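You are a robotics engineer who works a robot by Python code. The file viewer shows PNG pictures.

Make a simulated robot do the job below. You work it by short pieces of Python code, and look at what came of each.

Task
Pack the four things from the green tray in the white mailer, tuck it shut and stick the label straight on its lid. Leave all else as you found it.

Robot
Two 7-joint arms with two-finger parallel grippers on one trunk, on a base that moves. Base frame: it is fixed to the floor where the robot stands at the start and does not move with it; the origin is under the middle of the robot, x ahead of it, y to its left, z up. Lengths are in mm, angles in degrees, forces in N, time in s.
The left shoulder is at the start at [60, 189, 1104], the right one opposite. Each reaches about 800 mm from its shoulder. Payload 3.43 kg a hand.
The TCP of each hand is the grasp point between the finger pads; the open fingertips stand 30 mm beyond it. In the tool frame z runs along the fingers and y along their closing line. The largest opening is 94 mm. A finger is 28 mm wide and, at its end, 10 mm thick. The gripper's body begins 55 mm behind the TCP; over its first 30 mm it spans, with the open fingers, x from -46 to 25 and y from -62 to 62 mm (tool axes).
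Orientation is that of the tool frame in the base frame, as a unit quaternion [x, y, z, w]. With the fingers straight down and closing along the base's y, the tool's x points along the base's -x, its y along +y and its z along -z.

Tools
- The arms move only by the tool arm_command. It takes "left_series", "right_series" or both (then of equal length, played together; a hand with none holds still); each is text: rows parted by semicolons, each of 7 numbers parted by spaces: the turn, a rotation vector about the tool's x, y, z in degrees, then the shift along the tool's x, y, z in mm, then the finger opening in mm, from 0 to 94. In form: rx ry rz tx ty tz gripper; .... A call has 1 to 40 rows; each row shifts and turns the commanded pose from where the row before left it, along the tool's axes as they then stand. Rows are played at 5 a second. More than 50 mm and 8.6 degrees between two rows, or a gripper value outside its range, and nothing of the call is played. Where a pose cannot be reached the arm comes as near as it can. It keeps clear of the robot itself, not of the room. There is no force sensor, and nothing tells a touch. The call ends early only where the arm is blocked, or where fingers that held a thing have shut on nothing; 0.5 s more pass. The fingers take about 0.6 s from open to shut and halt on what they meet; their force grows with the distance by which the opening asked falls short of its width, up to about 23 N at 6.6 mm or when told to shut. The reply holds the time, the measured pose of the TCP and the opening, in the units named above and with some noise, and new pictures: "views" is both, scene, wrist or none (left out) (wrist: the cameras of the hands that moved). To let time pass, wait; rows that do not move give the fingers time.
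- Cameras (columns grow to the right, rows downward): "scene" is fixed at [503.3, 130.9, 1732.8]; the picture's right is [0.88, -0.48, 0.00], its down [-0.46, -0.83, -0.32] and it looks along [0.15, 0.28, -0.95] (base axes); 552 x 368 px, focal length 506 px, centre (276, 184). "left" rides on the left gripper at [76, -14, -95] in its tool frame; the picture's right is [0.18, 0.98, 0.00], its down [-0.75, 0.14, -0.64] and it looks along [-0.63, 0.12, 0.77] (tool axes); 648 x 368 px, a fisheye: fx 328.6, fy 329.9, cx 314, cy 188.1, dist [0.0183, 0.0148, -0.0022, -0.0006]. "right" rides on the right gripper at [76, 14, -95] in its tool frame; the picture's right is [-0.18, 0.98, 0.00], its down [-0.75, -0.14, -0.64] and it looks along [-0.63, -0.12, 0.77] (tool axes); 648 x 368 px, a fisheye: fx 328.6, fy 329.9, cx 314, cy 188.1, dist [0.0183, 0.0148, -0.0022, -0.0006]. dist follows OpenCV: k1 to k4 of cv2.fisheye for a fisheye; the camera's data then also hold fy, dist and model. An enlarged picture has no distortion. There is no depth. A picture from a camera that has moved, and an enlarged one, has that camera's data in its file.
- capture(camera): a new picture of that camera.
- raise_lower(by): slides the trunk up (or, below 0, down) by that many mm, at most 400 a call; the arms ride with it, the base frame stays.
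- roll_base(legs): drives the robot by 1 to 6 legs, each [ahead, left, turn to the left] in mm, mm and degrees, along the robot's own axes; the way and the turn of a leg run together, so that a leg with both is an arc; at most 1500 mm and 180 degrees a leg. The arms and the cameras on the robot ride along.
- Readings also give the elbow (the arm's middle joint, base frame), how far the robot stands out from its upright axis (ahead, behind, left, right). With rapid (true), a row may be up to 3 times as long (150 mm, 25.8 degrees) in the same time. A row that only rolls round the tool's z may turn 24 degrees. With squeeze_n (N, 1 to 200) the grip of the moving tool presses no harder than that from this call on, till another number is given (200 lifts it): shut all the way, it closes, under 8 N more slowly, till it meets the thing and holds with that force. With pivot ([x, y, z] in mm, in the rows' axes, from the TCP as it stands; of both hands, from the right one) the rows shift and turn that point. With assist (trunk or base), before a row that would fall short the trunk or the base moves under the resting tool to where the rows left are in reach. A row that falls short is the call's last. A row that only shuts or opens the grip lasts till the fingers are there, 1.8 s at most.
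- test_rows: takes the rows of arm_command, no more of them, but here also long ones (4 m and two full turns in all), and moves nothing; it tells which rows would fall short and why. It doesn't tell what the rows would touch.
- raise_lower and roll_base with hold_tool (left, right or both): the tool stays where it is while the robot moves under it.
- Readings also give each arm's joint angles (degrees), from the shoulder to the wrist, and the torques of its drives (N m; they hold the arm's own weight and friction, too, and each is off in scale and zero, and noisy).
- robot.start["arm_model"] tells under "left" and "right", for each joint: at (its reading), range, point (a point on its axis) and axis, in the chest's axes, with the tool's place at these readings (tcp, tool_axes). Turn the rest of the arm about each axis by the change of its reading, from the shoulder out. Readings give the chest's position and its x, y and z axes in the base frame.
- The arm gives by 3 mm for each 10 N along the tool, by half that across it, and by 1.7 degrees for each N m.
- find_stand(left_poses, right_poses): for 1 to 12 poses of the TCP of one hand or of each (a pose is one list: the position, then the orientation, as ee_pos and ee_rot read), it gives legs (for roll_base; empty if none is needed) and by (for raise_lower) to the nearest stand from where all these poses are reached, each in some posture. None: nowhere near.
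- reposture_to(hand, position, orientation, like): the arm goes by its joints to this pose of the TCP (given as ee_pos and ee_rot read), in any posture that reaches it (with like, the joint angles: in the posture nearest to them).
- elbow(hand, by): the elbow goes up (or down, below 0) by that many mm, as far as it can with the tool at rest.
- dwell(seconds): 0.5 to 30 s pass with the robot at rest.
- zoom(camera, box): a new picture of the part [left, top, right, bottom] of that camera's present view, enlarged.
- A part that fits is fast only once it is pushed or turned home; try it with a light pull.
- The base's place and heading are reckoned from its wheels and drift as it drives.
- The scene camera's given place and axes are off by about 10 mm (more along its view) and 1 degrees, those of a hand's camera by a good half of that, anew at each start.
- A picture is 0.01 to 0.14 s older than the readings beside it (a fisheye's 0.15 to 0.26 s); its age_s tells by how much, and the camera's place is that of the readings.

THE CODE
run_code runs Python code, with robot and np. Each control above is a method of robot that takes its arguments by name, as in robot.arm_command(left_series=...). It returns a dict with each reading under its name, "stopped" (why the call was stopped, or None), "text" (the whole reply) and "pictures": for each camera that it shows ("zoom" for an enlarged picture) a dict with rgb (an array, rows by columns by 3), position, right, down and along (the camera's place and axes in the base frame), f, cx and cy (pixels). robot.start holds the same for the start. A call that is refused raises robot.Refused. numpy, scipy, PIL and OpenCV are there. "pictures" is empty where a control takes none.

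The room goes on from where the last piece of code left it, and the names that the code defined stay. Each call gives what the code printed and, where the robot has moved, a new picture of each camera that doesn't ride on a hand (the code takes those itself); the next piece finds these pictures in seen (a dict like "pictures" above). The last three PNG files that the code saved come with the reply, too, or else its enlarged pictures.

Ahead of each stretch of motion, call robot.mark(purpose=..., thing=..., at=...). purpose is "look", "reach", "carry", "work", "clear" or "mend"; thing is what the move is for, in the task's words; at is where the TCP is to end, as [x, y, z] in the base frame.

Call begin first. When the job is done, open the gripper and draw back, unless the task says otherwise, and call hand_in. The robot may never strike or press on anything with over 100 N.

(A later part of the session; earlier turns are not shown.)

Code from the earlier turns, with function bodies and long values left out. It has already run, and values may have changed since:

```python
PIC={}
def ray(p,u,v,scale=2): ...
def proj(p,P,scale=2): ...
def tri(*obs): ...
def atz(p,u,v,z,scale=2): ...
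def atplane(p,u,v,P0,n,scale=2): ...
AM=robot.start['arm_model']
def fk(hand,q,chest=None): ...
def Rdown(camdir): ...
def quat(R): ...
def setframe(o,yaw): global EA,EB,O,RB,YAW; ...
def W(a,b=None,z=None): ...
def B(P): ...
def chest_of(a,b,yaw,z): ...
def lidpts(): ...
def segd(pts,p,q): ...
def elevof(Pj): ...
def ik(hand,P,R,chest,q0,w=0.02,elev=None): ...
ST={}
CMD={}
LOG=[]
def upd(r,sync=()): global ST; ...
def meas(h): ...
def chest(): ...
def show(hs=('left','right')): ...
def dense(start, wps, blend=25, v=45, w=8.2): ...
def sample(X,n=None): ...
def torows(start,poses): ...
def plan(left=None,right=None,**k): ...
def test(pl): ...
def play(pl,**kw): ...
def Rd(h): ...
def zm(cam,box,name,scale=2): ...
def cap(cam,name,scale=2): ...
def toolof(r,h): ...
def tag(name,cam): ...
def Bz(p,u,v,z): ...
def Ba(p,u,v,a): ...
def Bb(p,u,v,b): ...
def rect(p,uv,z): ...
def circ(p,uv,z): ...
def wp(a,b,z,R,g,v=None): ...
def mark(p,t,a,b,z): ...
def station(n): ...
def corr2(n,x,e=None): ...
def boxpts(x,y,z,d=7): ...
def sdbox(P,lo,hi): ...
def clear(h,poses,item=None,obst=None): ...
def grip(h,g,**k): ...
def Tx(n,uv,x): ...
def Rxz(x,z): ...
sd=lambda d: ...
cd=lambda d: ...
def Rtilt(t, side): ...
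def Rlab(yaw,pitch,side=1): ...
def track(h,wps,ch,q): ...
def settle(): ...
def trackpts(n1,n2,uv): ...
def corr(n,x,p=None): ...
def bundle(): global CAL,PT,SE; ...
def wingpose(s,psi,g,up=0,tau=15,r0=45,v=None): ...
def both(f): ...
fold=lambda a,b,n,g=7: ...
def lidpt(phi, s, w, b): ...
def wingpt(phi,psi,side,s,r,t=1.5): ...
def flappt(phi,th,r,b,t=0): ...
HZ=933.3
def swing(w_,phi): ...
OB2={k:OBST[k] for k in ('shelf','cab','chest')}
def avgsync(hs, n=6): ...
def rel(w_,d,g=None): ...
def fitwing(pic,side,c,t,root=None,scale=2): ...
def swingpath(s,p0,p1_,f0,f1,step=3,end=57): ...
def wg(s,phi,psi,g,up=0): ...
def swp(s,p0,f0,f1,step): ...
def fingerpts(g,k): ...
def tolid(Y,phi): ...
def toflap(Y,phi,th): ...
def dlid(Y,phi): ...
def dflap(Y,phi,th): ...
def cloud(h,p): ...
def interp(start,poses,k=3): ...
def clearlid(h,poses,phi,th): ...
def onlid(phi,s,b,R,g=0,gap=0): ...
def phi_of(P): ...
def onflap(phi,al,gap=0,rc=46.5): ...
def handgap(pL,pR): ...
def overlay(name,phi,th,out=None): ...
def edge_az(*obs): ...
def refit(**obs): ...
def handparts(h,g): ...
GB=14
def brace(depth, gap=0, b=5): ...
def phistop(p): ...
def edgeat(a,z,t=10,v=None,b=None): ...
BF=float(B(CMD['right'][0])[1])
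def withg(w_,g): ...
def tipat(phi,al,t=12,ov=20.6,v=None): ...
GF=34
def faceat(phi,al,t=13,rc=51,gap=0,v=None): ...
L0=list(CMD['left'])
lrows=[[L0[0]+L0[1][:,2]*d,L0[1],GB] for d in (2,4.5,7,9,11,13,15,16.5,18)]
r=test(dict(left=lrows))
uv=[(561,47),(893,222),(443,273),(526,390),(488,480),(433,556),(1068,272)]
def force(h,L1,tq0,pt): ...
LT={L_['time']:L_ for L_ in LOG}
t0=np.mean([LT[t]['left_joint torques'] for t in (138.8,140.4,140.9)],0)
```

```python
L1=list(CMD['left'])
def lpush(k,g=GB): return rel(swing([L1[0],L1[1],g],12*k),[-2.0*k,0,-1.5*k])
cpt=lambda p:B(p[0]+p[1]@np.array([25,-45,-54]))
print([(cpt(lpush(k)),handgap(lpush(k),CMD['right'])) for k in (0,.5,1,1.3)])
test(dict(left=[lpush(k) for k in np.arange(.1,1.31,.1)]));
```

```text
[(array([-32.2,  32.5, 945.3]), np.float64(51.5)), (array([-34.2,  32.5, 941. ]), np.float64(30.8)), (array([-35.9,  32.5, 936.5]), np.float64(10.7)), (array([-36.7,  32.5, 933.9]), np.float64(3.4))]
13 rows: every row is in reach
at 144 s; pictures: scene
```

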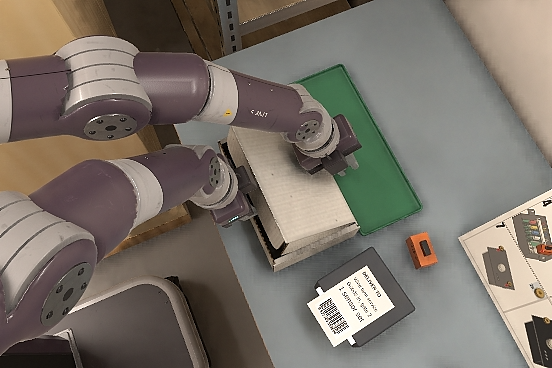

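```python
def lpush(k,g=GB): return rel(swing([L1[0],L1[1],g],5*k),[-5.0*k,0,-1*k])
rows=[lpush(k,g) for k,g in zip((0,.05,.15,.3,.45,.6,.75,.9,1),(7,7,7,7,7,7,7,7,7))]
print(cpt(rows[-1]),handgap(rows[-1],CMD['right']))
mark('work','mailer lid',*B(rows[-1][0]))
play(dict(left=rows)); settle(); show(); F,res,c=force('left',ST,t0,[25,-45,-54]); print(F,c,round(-((c[2]-HZ)*F[0]-(c[0]-1.5)*F[2])/1000,2))
cap('right','r40'); zm('scene',[215,190,365,290],'s36');
```

```text
[-38.1  32.5 941.3] 30.3
t 146.1 stopped None base [83.4, 321.4, -6.1] chest [-627.2  -78.6 1380. ]
left B [ 22.5  -2.9 926.7] err [-2.5 -0.9  5.2] [ 0.2  0.7 -0.3] open 6.4 q [-8.0, 110.5, -26.1, 60.2, -131.5, -7.7, 48.6] elev 55 tq [-0.07, -13.35, -5.09, -1.66, -0.04, -0.03, 0.1]
t 146.6 stopped None base [83.4, 321.5, -6.1] chest [-627.7  -78.4 1380.1]
left B [ 22.7  -2.8 926.8] err [-2.3 -0.8  5.3] [ 0.2  0.5 -0.2] open 6.5 q [-8.0, 110.9, -26.5, 60.2, -131.0, -7.6, 48.2] elev 55 tq [-0.11, -13.26, -5.83, -2.15, 0.07, 0.12, 0.05]
right B [-164.5   -6.1  963.4] err [-0.7 -0.8  1. ] [-0.3  0.   0.1] open 33.7 q [-37.5, 57.2, 55.0, 36.1, 154.7, -21.6, -120.6] elev 58 tq [-0.04, -16.15, -9.41, -4.3, -0.18, 0.42, 0.08]
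[  4.   -1.1 -11.6] [-41.2  31.5 949.3] 0.43
s36 3.68 times; it has an f, cx and cy of its own 1860.4 224.5 -22.1 (368, 552, 3)
at 147 s; pictures: scene, r40.png, s36.png
```

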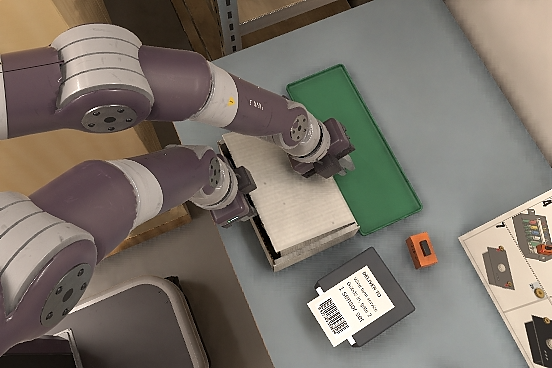

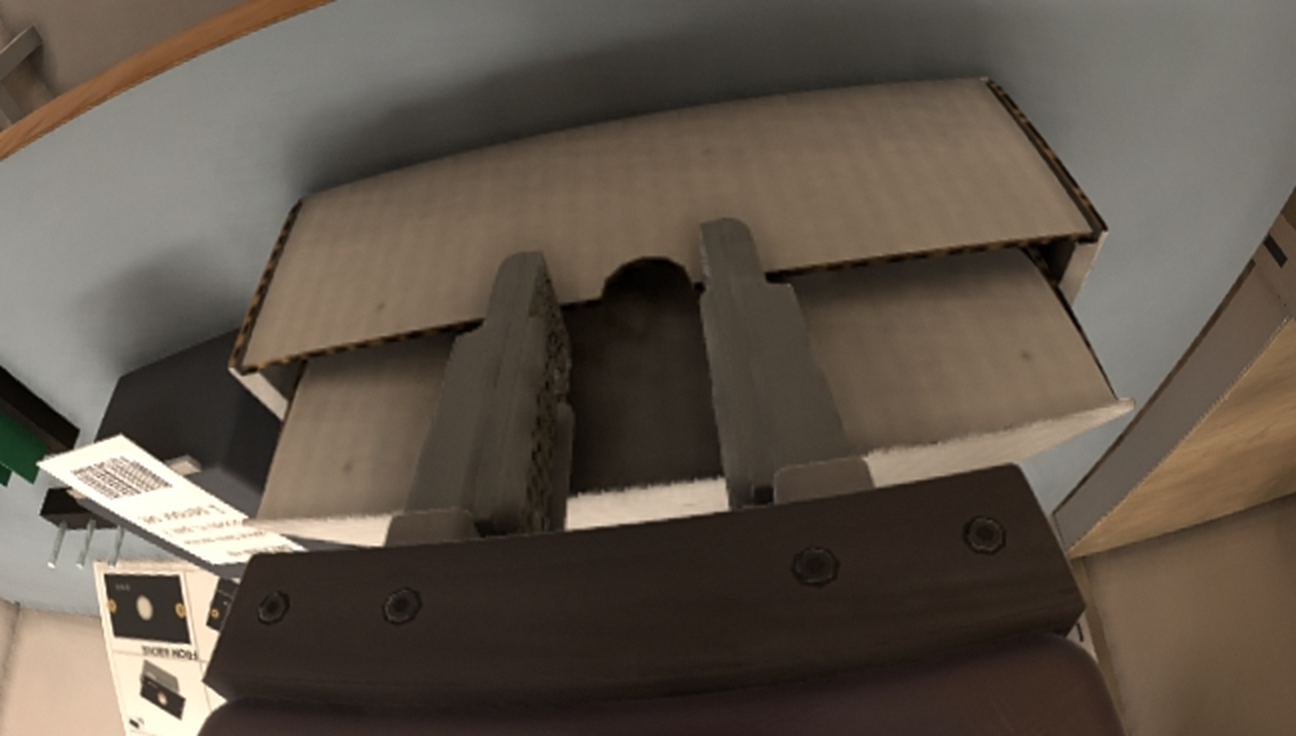

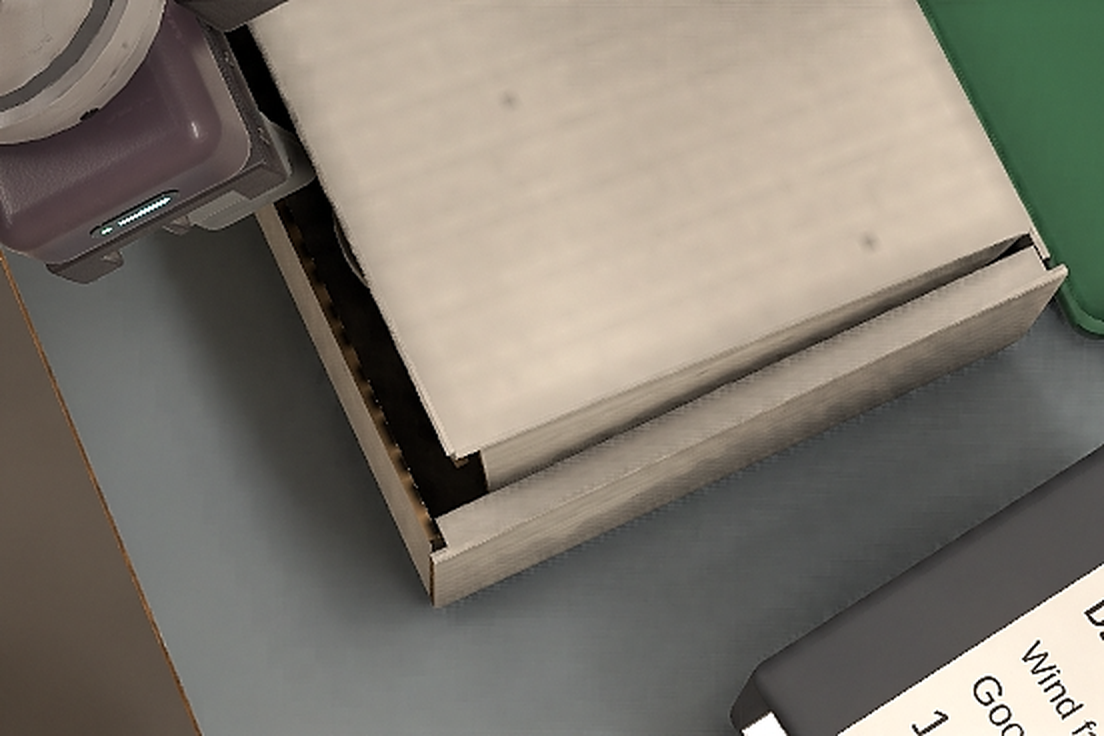

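```python
show()
zm('scene',[160,100,400,290],'s37')
```

```text
t 146.6 stopped None base [83.4, 321.5, -6.1] chest [-627.7  -78.4 1380.1]
left B [ 22.7  -2.8 926.8] err [-2.3 -0.8  5.3] [ 0.2  0.5 -0.2] open 6.5 q [-8.0, 110.9, -26.5, 60.2, -131.0, -7.6, 48.2] elev 55 tq [-0.11, -13.26, -5.83, -2.15, 0.07, 0.12, 0.05]
right B [-164.5   -6.1  963.4] err [-0.7 -0.8  1. ] [-0.3  0.   0.1] open 33.7 q [-37.5, 57.2, 55.0, 36.1, 154.7, -21.6, -120.6] elev 58 tq [-0.04, -16.15, -9.41, -4.3, -0.18, 0.42, 0.08]
s37 1.94 times; it has an f, cx and cy of its own 979.1 268.3 162.7 (368, 552, 3)
at 147 s; pictures: s37.png
```

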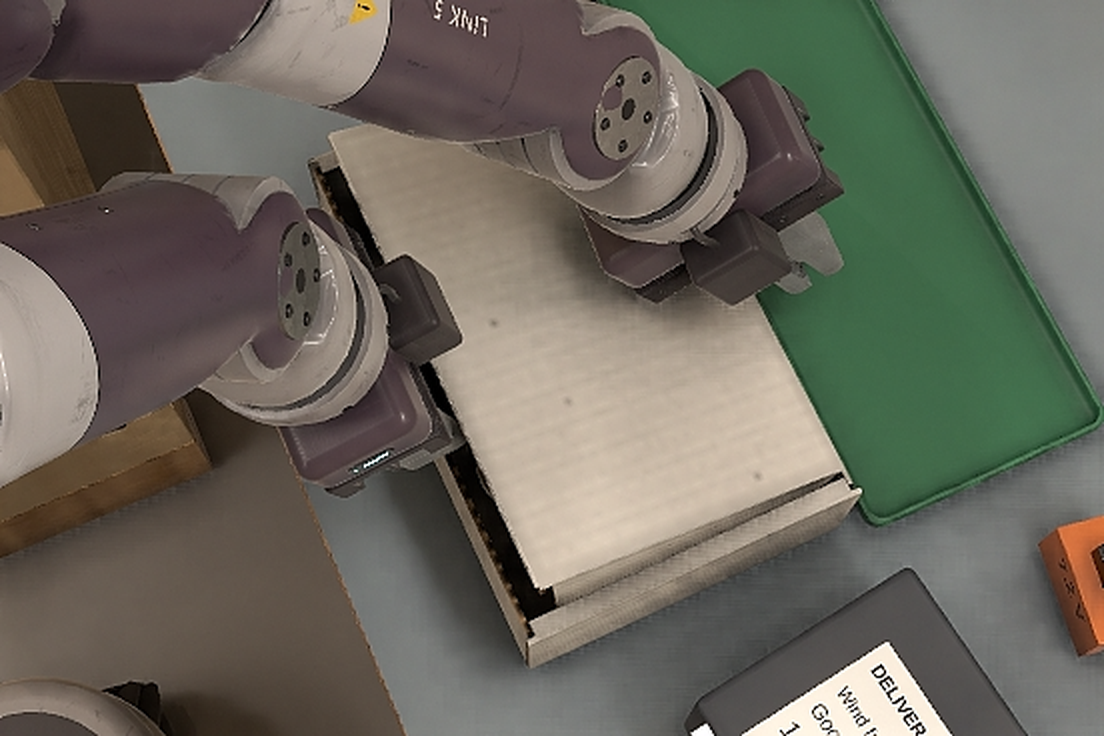

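```python
cap('right','r41'); cap('left','l51'); cap('scene','s38')
print(OB2)
```

```text
{'shelf': ([-250, 318, 800], [500, 600, 1900]), 'cab': ([-900, 295, 0], [-280, 600, 1900]), 'chest': ([-640, -300, 1150], [-445, 150, 1310]), 'wallL': ([-153, 111, 859], [3, 120, 934]), 'wallR': ([-153, -120, 859], [3, -111, 934]), 'front': ([-153, -120, 859], [-149.7, 120, 932]), 'table': ([-211, -1100, 830], [400, 318, 859]), 'disp': ([-101, -292, 859], [29, -155, 933]), 'label': ([-125, -271, 930], [-91, -193, 933]), 'tray': ([12, -130, 859], [142, 215, 870]), 'back': ([-1, -120, 859], [3, 120, 932])}
at 147 s; pictures: r41.png, l51.png, s38.png
```

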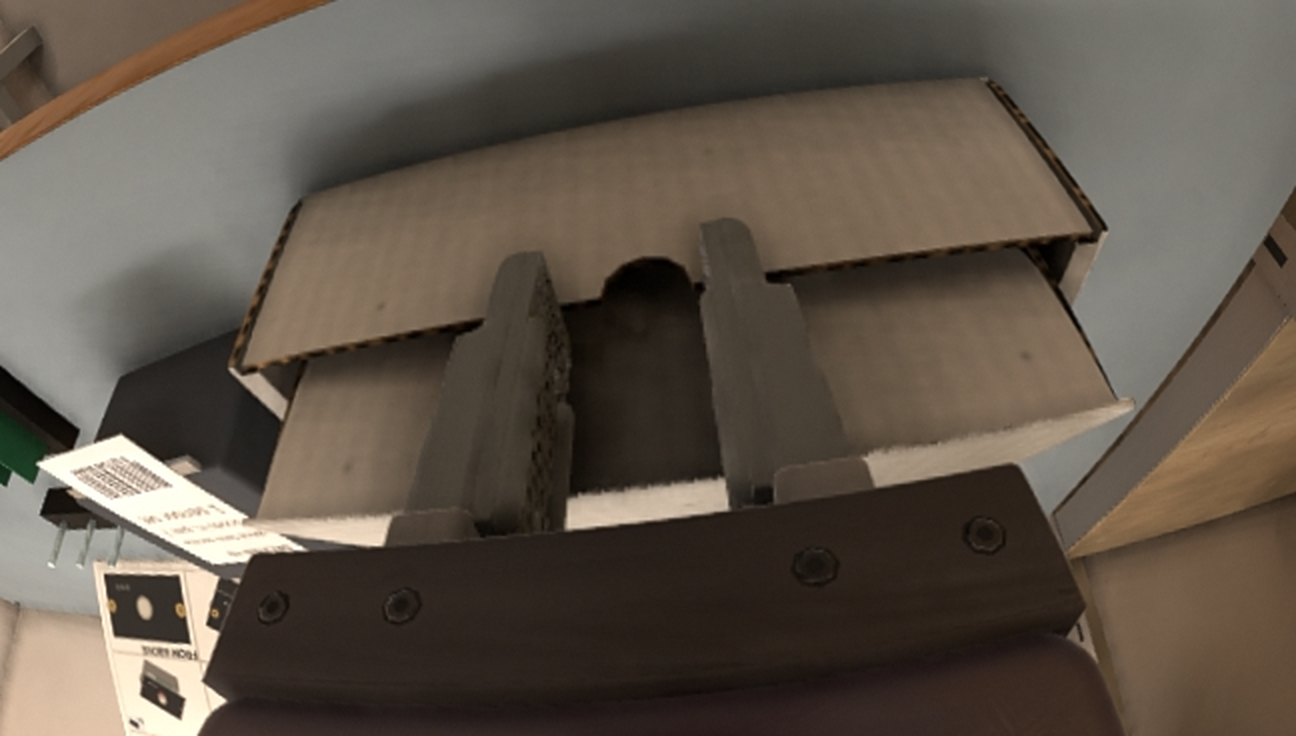

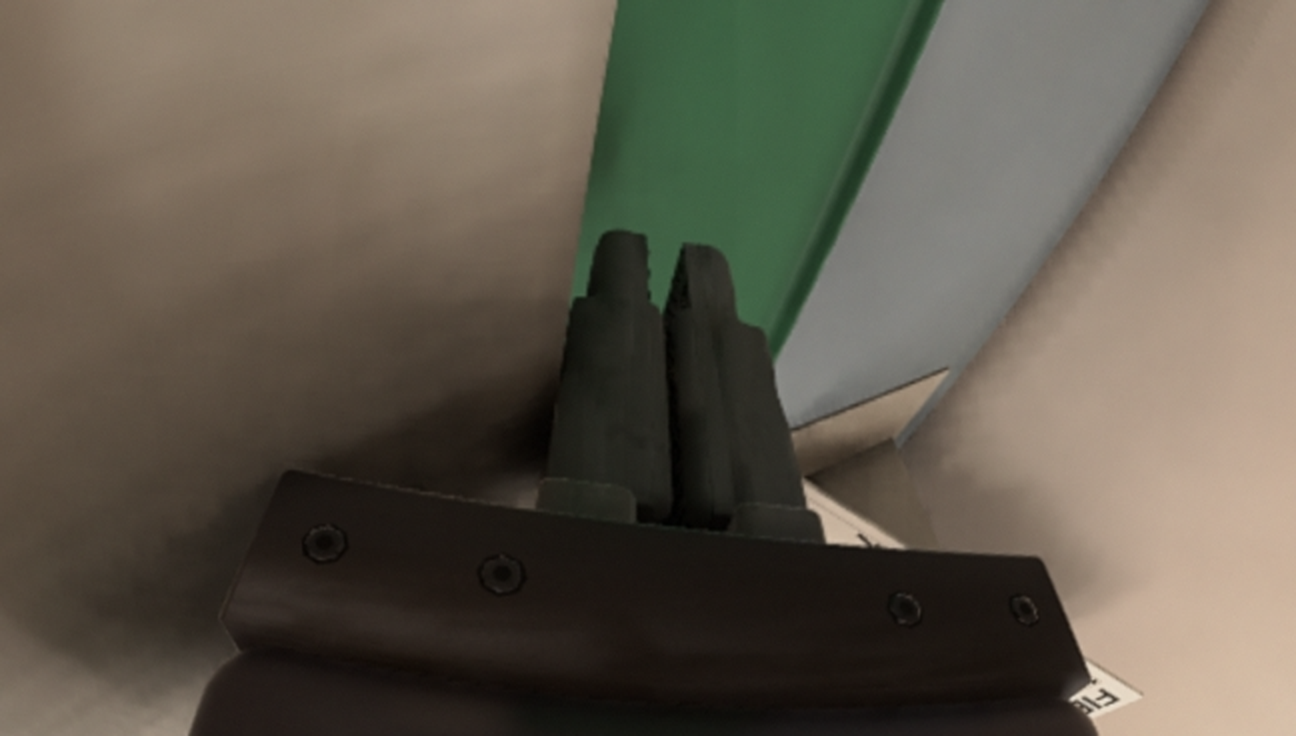

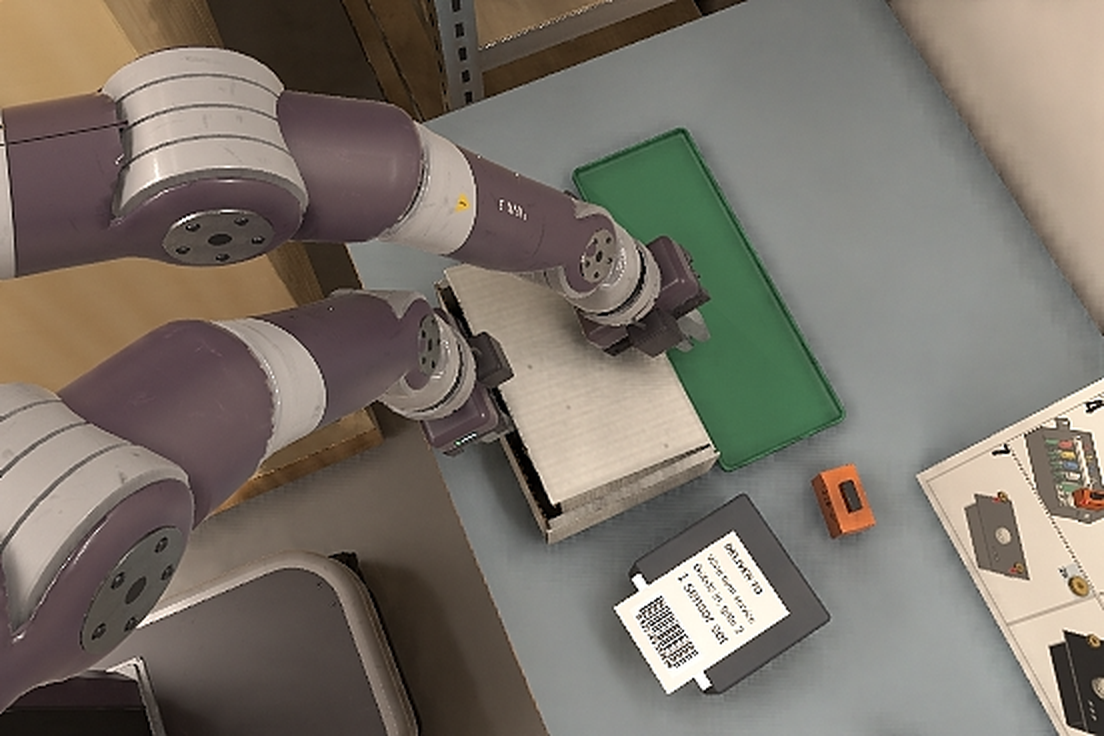

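```python
print('scene cam B',B(PIC['s38']['position']))
RP=Rxz([-1,0,0],[sd(24),0,-cd(24)])
print('left R',(RB.T@CMD['left'][1]).round(2).T)
w1=[edgeat(-153,940,16,v=15),edgeat(-152,986,22,v=25),edgeat(-128,990,24,v=25)]
pl1=plan(right=w1,blend=14); test(pl1)
print([handgap(CMD['left'],p) for p in pl1['right']])
clear('right',pl1['right'],obst=OB2); clearlid('right',pl1['right'],74,96)
for phi in (74,80,85,90,91):
    p=onlid(phi,130,BF,RP,GF); q,e=ik('right',p[0],p[1],chest(),np.array(ST['right_joint angles'])); print(phi,B(p[0]),q.round(),round(e,2),handgap(CMD['left'],p))
# left options for pressing the label
for ta,tb in ((0,0),(10,0),(20,0),(30,0),(20,10)):
  for a in (-30,-73,-116):
    R=Rxz([0,1,0],[sd(ta),-sd(tb),-cd(ta)]); P=W(a,0,935)-R@np.array([0,0,30.])
    q,e=ik('left',P,R,chest(),np.array(ST['left_joint angles'])); print('left',ta,tb,a,q.round(),round(e,2),'elev %.0f'%elevof(fk('left',q,chest())[2]),'elbow',B(fk('left',q,chest())[2][3]))
print(AM['left']['range'],AM['right']['range'])
```

```text
scene cam B [-204.2 -239.8 1743.8]
left R [[ 0.1   0.98 -0.15]
 [ 0.87 -0.01  0.5 ]
 [ 0.49 -0.18 -0.85]]
5 rows: every row is in reach
[np.float64(36.6), np.float64(38.2), np.float64(36.9), np.float64(27.1), np.float64(18.3)]
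clear {'shelf': (np.float64(274.3), 'body', 4), 'cab': (np.float64(254.4), 'body', 2), 'chest': (np.float64(142.0), 'cam', 2), 'wallL': (np.float64(90.2), 'f+', 0), 'wallR': (np.float64(79.6), 'f-', 0), 'front': (np.float64(3.1), 'f-', 0), 'table': (np.float64(71.2), 'f+', 0), 'disp': (np.float64(132.2), 'f-', 0), 'label': (np.float64(162.7), 'f-', 0), 'tray': (np.float64(170.2), 'f-', 0), 'back': (np.float64(139.6), 'f+', 4)}
lid clearance by row [(-1, 'f+'), (2, 'f-'), (8, 'f-'), (8, 'f-'), (7, 'f-')]
74 [-132.8   -5.3 1006.6] [ -37.   49.   65.   29.  140.  -22. -108.] 0.01 4.7
80 [-137.1   -5.3  992.5] [ -38.   52.   65.   26.  139.  -22. -107.] 0.01 12.2
85 [-139.5   -5.3  980.3] [ -38.   54.   66.   24.  139.  -22. -106.] 0.01 18.5
90 [-140.7   -5.3  967.9] [ -38.   57.   65.   22.  138.  -22. -105.] 0.01 24.1
91 [-140.8   -5.3  965.4] [ -38.   58.   65.   22.  138.  -22. -105.] 0.01 25.2
left 0 0 -30 [  -7.   95.  -12.   58. -164.  -36.   85.] 42.75 elev 51 elbow [-249.1   64.1 1354.7]
left 0 0 -73 [  -9.   89.  -12.   74. -164.  -27.   85.] 32.53 elev 60 elbow [-249.4   55.3 1386.2]
left 0 0 -116 [ -10.   85.  -12.   86. -164.  -19.   86.] 23.31 elev 69 elbow [-252.4   45.7 1408.9]
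left 10 0 -30 [  -9.   90.  -12.   71. -164.  -18.   84.] 29.88 elev 59 elbow [-249.4   55.4 1378.9]
left 10 0 -73 [ -10.   86.  -12.   85. -164.  -10.   85.] 21.11 elev 68 elbow [-251.9   45.8 1403. ]
left 10 0 -116 [ -12.   83.  -12.   96. -164.   -3.   87.] 13.25 elev 76 elbow [-255.9   35.  1420.2]
left 20 0 -30 [ -10.   88.  -12.   81. -164.   -1.   85.] 18.77 elev 67 elbow [-251.3   45.5 1389.7]
left 20 0 -73 [ -14.   90.  -21.   95. -125.    6.   49.] 0.01 elev 74 elbow [-257.3   27.  1406.5]
left 20 0 -116 [ -16.   89.  -25.  108. -155.   13.   81.] 0.04 elev 83 elbow [-262.1   18.9 1419.8]
left 30 0 -30 [ -14.   96.  -26.   93. -149.   14.   72.] 0.03 elev 73 elbow [-257.5   28.2 1386.5]
left 30 0 -73 [ -15.   91.  -22.  103. -159.   22.   84.] 0.03 elev 82 elbow [-259.4   19.6 1401.7]
left 30 0 -116 [ -17.   87.  -16.  110. -163.   31.   91.] 0.02 elev 91 elbow [-262.2    9.  1409.6]
left 20 10 -30 [  -8.   96.  -26.   85. -115.   -8.   33.] 0.05 elev 66 elbow [-250.8   61.1 1384.7]
left 20 10 -73 [ -9.  92. -26.  99. -45.  -9. -36.] 0.18 elev 75 elbow [-252.5   56.6 1405.6]
left 20 10 -116 [-10.  90. -26. 110. -22. -17. -59.] 0.1 elev 84 elbow [-254.7   51.  1418.5]
[[-129.0, 129.0], [-18.0, 155.0], [-26.0, 95.0], [2.0, 147.0], [-164.0, 164.0], [-115.0, 55.0], [-172.0, 172.0]] [[-129.0, 129.0], [-18.0, 155.0], [-26.0, 95.0], [2.0, 147.0], [-164.0, 164.0], [-115.0, 55.0], [-172.0, 172.0]]
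at 147 s; pictures: scene
```

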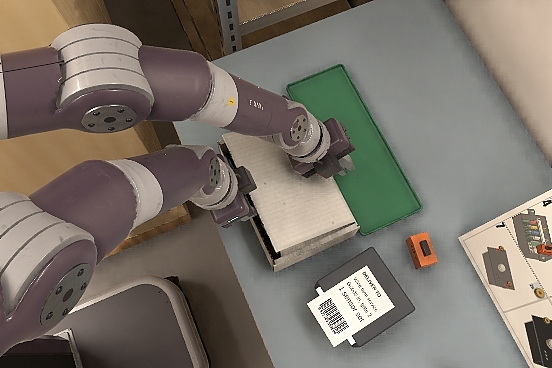

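```python
mark('reach','lid of the white mailer',*B(w1[-1][0]))
play(pl1)
cap('right','r42'); zm('scene',[160,100,400,290],'s39')
```

```text
t 147.9 stopped None base [83.6, 321.4, -6.2] chest [-624.9  -77.3 1380.1]
right B [-152.5   -7.8 1010.9] err [ 0.5 -2.5 -0.8] [-0.3 -0.2 -0.2] open 33.7 q [-39.2, 43.0, 69.9, 32.5, 134.5, -21.4, -100.7] elev 55 tq [-1.47, -15.67, -8.47, -4.16, -0.19, 0.13, 0.12]
s39 1.94 times; it has an f, cx and cy of its own 979.1 268.3 162.7 (368, 552, 3)
at 148 s; pictures: scene, r42.png, s39.png
```

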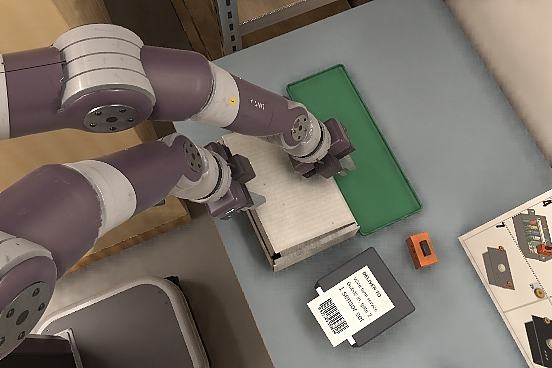

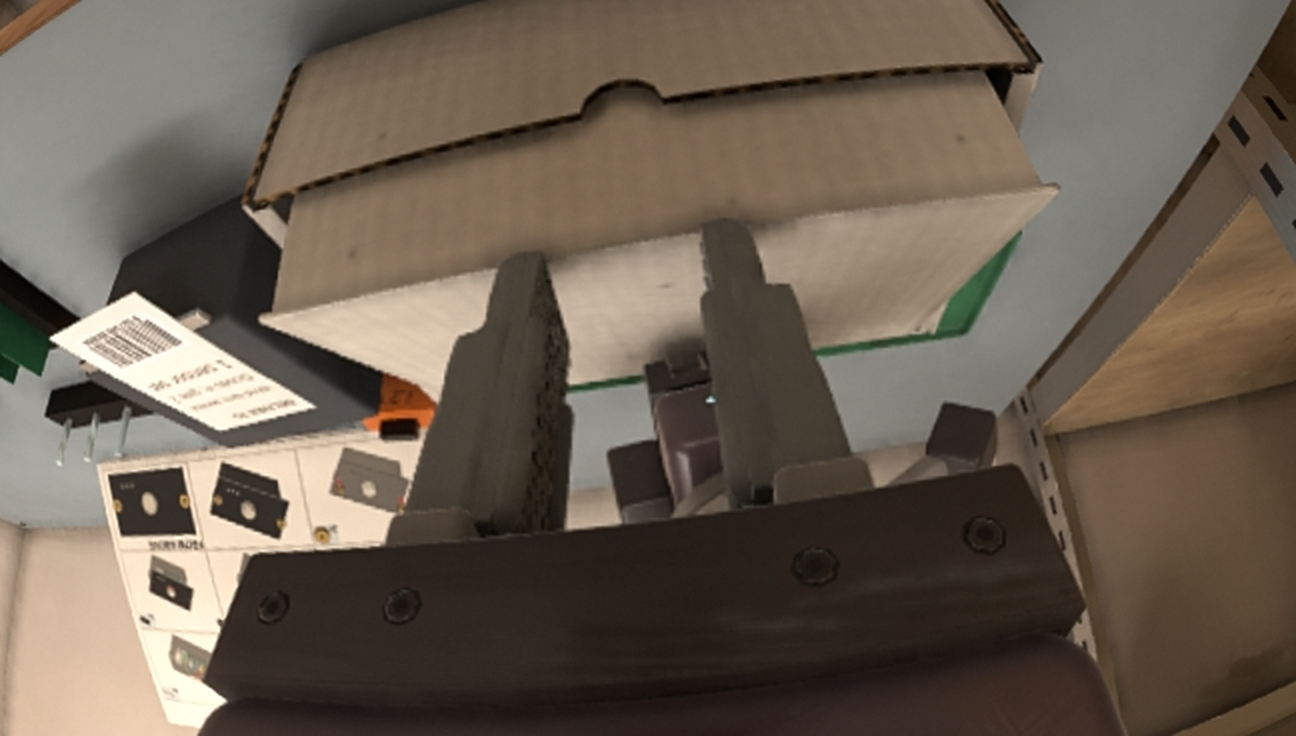

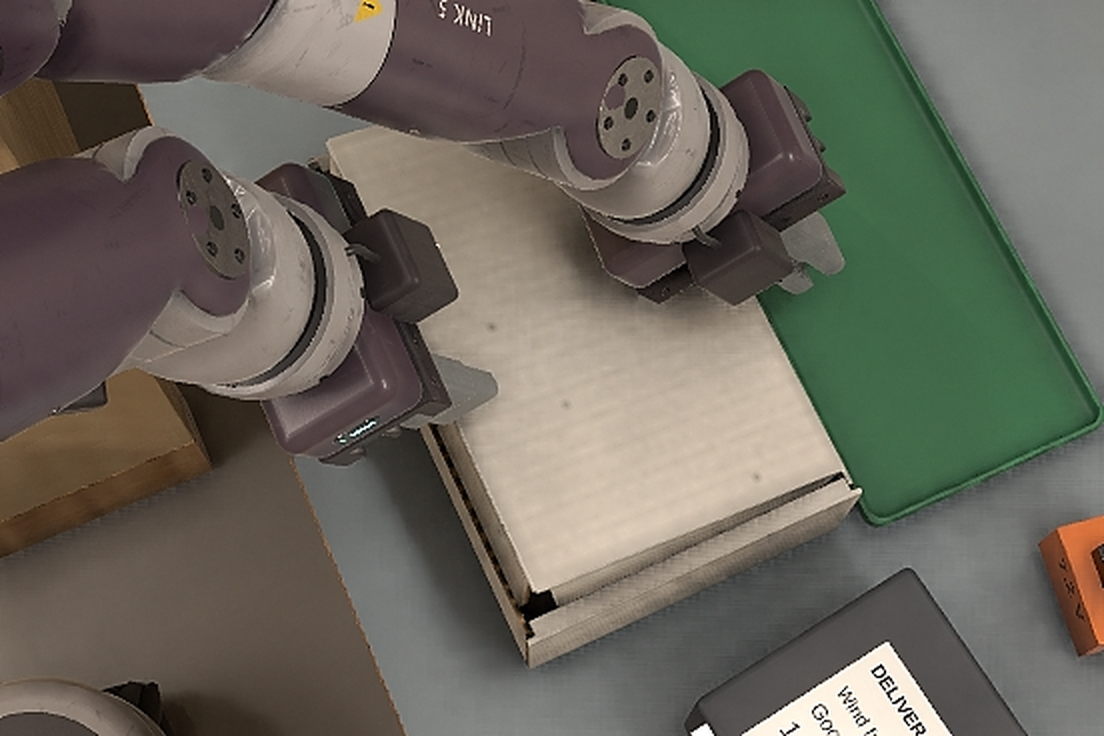

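```python
def RL(ta,tb): return Rxz([0,1,0],[np.tan(np.radians(ta)),-np.tan(np.radians(tb)),-1])
q=np.array(ST['left_joint angles'])
for ta,tb in ((0,15),(0,20),(0,25),(10,15),(15,15)):
  for a,b,z in ((-25,90,990),(-30,0,935),(-73,0,935),(-116,0,935)):
    R=RL(ta,tb); P=W(a,b,z)-R@np.array([0,0,30.])
    q2,e=ik('left',P,R,chest(),q); print('left',ta,tb,(a,b,z),q2.round(),round(e,2),'elbow',B(fk('left',q2,chest())[2][3]))
wl=[rel(CMD['left'],[2,8,45])+[30],wp(-20,105,1020,RL(15,18),7,30)]
pll=plan(left=wl,blend=14)
nL=len(pll['left']); print(nL)
seq=[CMD['right'],CMD['right'],onlid(72,134,0,RP,GF)]+[onlid(p,133,0,RP,GF) for p in (75,79,83,86,88,89.3,90.2)]
pl2={'right':[list(s) for s in seq],'left':pll['left']+[pll['left'][-1]]*(len(seq)-nL)}
test(pl2); print([handgap(a,b) for a,b in zip(pl2['left'],pl2['right'])]); clear('left',pl2['left'],obst=OB2); clearlid('left',pl2['left'],73,96); clear('right',pl2['right'],obst=OB2)
print([B(p[0]).tolist() for p in seq])
print(phi_of(Bb('r42',1057,185,109.5)),phi_of(Bb('r42',260,316,-109.5)))
```

```text
left 0 15 (-25, 90, 990) [   5.   98.  -26.   62. -160.  -50.   72.] 0.01 elbow [-245.4  133.7 1376.7]
left 0 15 (-30, 0, 935) [  -4.  106.  -23.   50. -159.  -47.   81.] 0.03 elbow [-250.5   80.8 1321.3]
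left 0 15 (-73, 0, 935) [  -5.   97.  -24.   74. -152.  -34.   72.] 0.01 elbow [-245.4   77.7 1372.6]
left 0 15 (-116, 0, 935) [  -5.   91.  -22.   89. -142.  -25.   61.] 0.01 elbow [-245.8   74.7 1401.4]
left 0 20 (-25, 90, 990) [   7.   99.  -26.   59. -155.  -53.   67.] 0.02 elbow [-246.7  145.1 1367.7]
left 0 20 (-30, 0, 935) [  -2.  107.  -23.   49. -153.  -49.   75.] 0.03 elbow [-250.7   92.2 1315.7]
left 0 20 (-73, 0, 935) [  -3.   98.  -24.   74. -144.  -36.   64.] 0.01 elbow [-244.7   90.4 1367.5]
left 0 20 (-116, 0, 935) [  -3.   92.  -23.   89. -133.  -28.   50.] 0.0 elbow [-244.5   88.5 1396.2]
left 0 25 (-25, 90, 990) [   9.  101.  -25.   56. -150.  -57.   63.] 0.02 elbow [-248.7  156.  1355.4]
left 0 25 (-30, 0, 935) [  -0.  109.  -22.   47. -147.  -52.   70.] 0.03 elbow [-252.3  103.4 1306. ]
left 0 25 (-73, 0, 935) [  -0.  100.  -24.   73. -138.  -39.   56.] 0.01 elbow [-244.7  102.7 1359.9]
left 0 25 (-116, 0, 935) [  -0.   94.  -23.   89. -126.  -32.   42.] 0.01 elbow [-243.9  102.  1388.9]
left 10 15 (-25, 90, 990) [   5.   91.  -26.   80. -148.  -30.   57.] 0.01 elbow [-247.4  134.9 1415.5]
left 10 15 (-30, 0, 935) [  -5.   98.  -24.   72. -147.  -26.   65.] 0.01 elbow [-245.8   77.4 1366.1]
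left 10 15 (-73, 0, 935) [  -5.   93.  -25.   89. -127.  -17.   45.] 0.01 elbow [-246.3   74.5 1396. ]
left 10 15 (-116, 0, 935) [ -6.  91. -26. 102. -95. -14.  12.] 0.06 elbow [-248.6   71.1 1414.9]
left 15 15 (-25, 90, 990) [   6.   89.  -26.   87. -135.  -23.   42.] 0.01 elbow [-248.8  135.1 1426.5]
left 15 15 (-30, 0, 935) [  -5.   97.  -25.   80. -131.  -17.   49.] 0.0 elbow [-246.    75.4 1377.1]
left 15 15 (-73, 0, 935) [ -6.  93. -26.  95. -96. -13.  13.] 0.07 elbow [-247.3   72.2 1401.5]
left 15 15 (-116, 0, 935) [ -7.  90. -26. 107. -58. -15. -26.] 0.11 elbow [-249.2   68.4 1417. ]
7
10 rows: every row is in reach
[np.float64(26.2), np.float64(39.1), np.float64(37.5), np.float64(48.9), np.float64(62.4), np.float64(73.8), np.float64(83.8), np.float64(85.2), np.float64(86.1), np.float64(86.7)]
clear {'shelf': (np.float64(74.8), 'cam', 6), 'cab': (np.float64(194.8), 'wrist', 9), 'chest': (np.float64(318.1), 'wrist', 1), 'wallL': (np.float64(34.5), 'cam', 0), 'wallR': (np.float64(88.5), 'blk', 0), 'front': (np.float64(99.2), 'body', 0), 'table': (np.float64(34.5), 'f-', 0), 'disp': (np.float64(127.7), 'blk', 0), 'label': (np.float64(174.4), 'blk', 0), 'tray': (np.float64(23.5), 'f-', 0), 'back': (np.float64(-0.6), 'f-', 0)}
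lid clearance by row [(-1, 'body'), (10, 'f-'), (21, 'f-'), (20, 'f-'), (25, 'f-'), (33, 'f-'), (39, 'f-'), (43, 'f-'), (43, 'f-'), (43, 'f-')]
clear {'shelf': (np.float64(269.0), 'body', 9), 'cab': (np.float64(254.9), 'body', 9), 'chest': (np.float64(156.8), 'cam', 0), 'wallL': (np.float64(84.8), 'f+', 9), 'wallR': (np.float64(84.8), 'f-', 9), 'front': (np.float64(5.9), 'f-', 9), 'table': (np.float64(75.3), 'f-', 9), 'disp': (np.float64(131.5), 'f-', 9), 'label': (np.float64(166.7), 'f-', 9), 'tray': (np.float64(151.1), 'f-', 9), 'back': (np.float64(118.5), 'f+', 9)}
[[-153.0, -5.3, 1011.7], [-153.0, -5.3, 1011.7], [-134.8, 0.0, 1012.5], [-136.5, 0.0, 1005.1], [-139.4, -0.0, 995.4], [-141.6, 0.0, 985.6], [-142.8, -0.0, 978.0], [-143.4, 0.0, 973.0], [-143.6, -0.0, 969.7], [-143.7, 0.0, 967.4]]
(np.float64(77.4), np.float64(138.3)) (np.float64(74.7), np.float64(148.4))
at 148 s; pictures: scene
```

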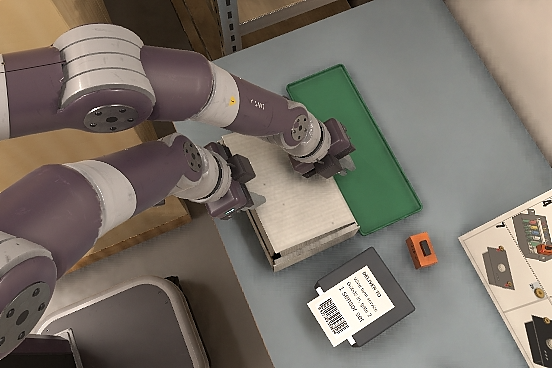

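```python
c0=CMD['right']; p72=onlid(72.5,124,0,RP,GF)
seq=[[c0[0]+(p72[0]-c0[0])*k,RP,GF] for k in (0.1,0.5)]+[p72]+[onlid(p,123,0,RP,GF) for p in (75.5,79,83,86,88,89.3,90.2)]
pl2={'right':[list(s) for s in seq],'left':pll['left']+[pll['left'][-1]]*(len(seq)-nL)}
r=test(pl2); print([float(handgap(a,b)) for a,b in zip(pl2['left'],pl2['right'])])
if 'every row' in r['text']:
    mark('work','lid of the white mailer',*B(seq[-1][0]))
    play(pl2)
    cap('right','r43'); cap('left','l52'); zm('scene',[160,100,400,290],'s40')
```

```text
10 rows: every row is in reach
[23.9, 27.4, 31.7, 41.2, 54.0, 65.6, 76.3, 77.5, 78.3, 78.9]
t 150.4 stopped None base [83.6, 321.4, -6.1] chest [-624.2  -76.7 1379.3]
right B [-131.6    0.1  966.7] err [ 2.1  0.1 -0.7] [-0.2 -0.3 -0. ] open 33.7 q [-38.2, 58.1, 61.2, 25.2, 135.9, -21.5, -103.1] elev 55 tq [-1.37, -14.8, -6.81, -2.81, 0.01, -0.09, 0.0]
left B [ -19.2  104.4 1021. ] err [ 0.8 -0.6  1. ] [-0.3 -0.1 -0.1] open 6.8 q [7.3, 86.6, -19.2, 79.7, -134.1, -27.4, 40.7] elev 57 tq [-0.15, -19.63, -8.96, -3.34, 0.27, 0.01, 0.06]
s40 1.94 times; it has an f, cx and cy of its own 979.1 268.3 162.7 (368, 552, 3)
at 150 s; pictures: scene, r43.png, l52.png, s40.png
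```

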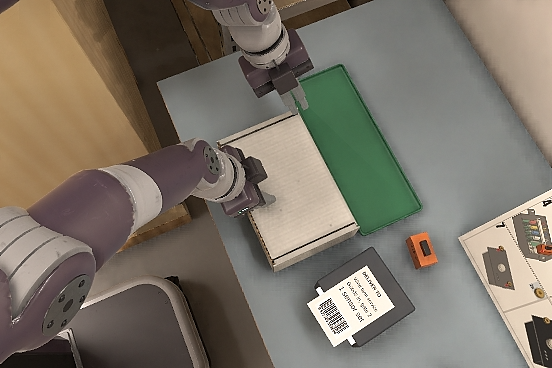

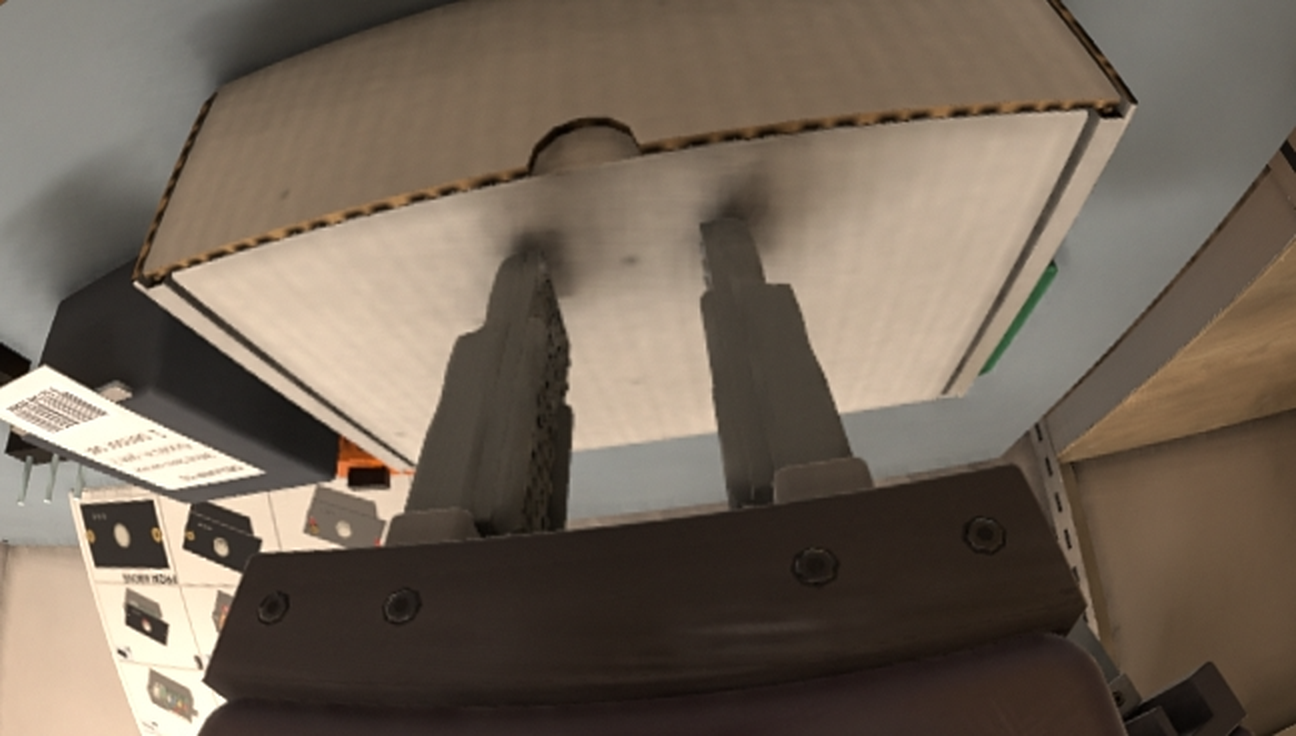

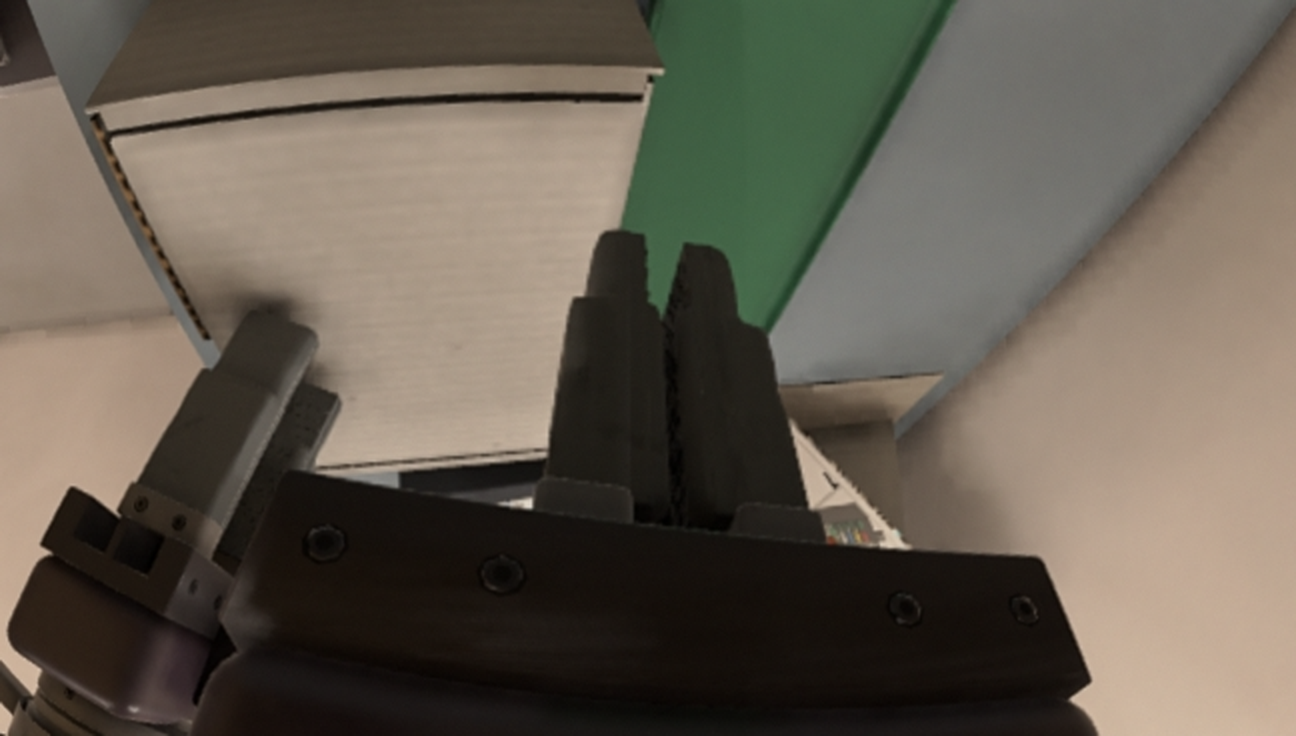

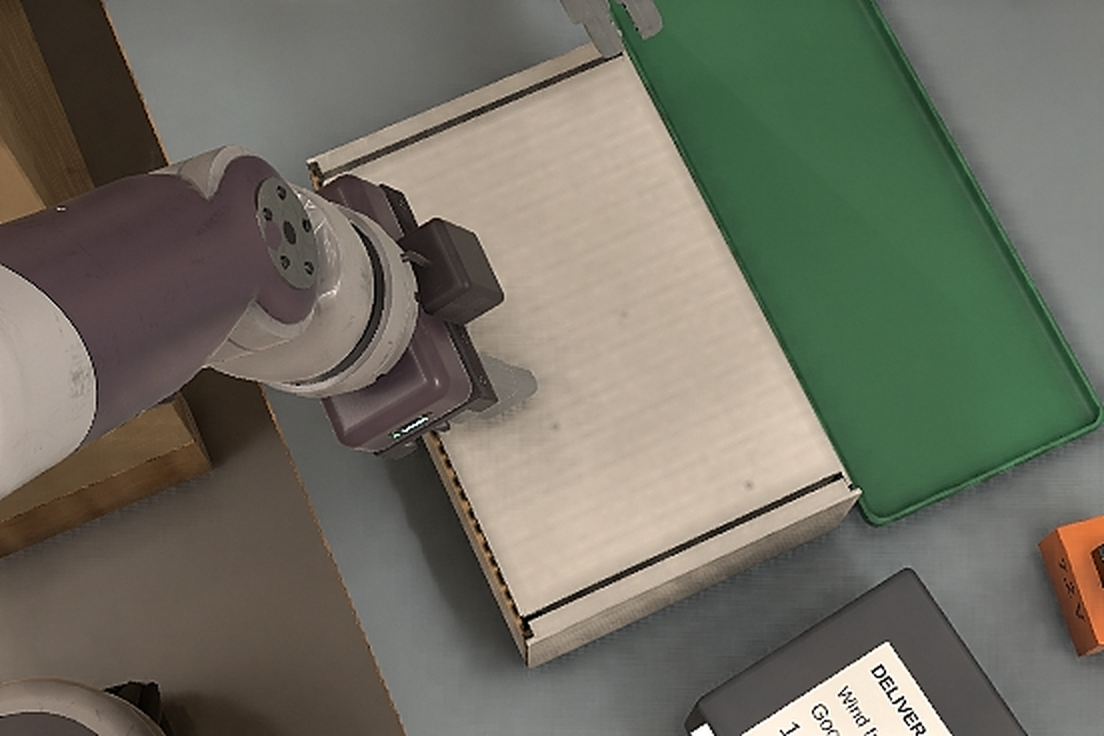

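```python
tq0=np.array(ST['right_joint torques'])
play({'right':[onlid(90.7,123,0,RP,GF),onlid(91.1,123,0,RP,GF)]})
print(force('right',ST,tq0,[13,0,30]))
cap('right','r44'); zm('right',[0,160,170,270],'r45'); zm('scene',[280,245,445,355],'s41')
```

```text
t 151.0 stopped None base [83.5, 321.5, -6.1] chest [-624.3  -76.6 1379.3]
right B [-133.4   -0.4  965.3] err [ 0.4 -0.4  0. ] [-0.2 -0.3 -0. ] open 33.7 q [-38.2, 58.6, 61.1, 24.9, 135.7, -21.4, -102.8] elev 55 tq [-1.38, -14.66, -6.7, -3.03, -0.08, -0.09, 0.03]
(array([ 1.1, -0.1, -0.9]), array([ 0.37, -0.06, -0.22,  0.09,  0.02,  0.01, -0.03]), array([-132.7,   -0.8,  933.1]))
r45 2.15 times; it has an f, cx and cy of its own 705.8 977.6 239.3 (648, 648, 3)
s41 3.35 times; it has an f, cx and cy of its own 1691.2 -13.4 -204.1 (368, 552, 3)
at 151 s; pictures: scene, r44.png, r45.png, s41.png
```

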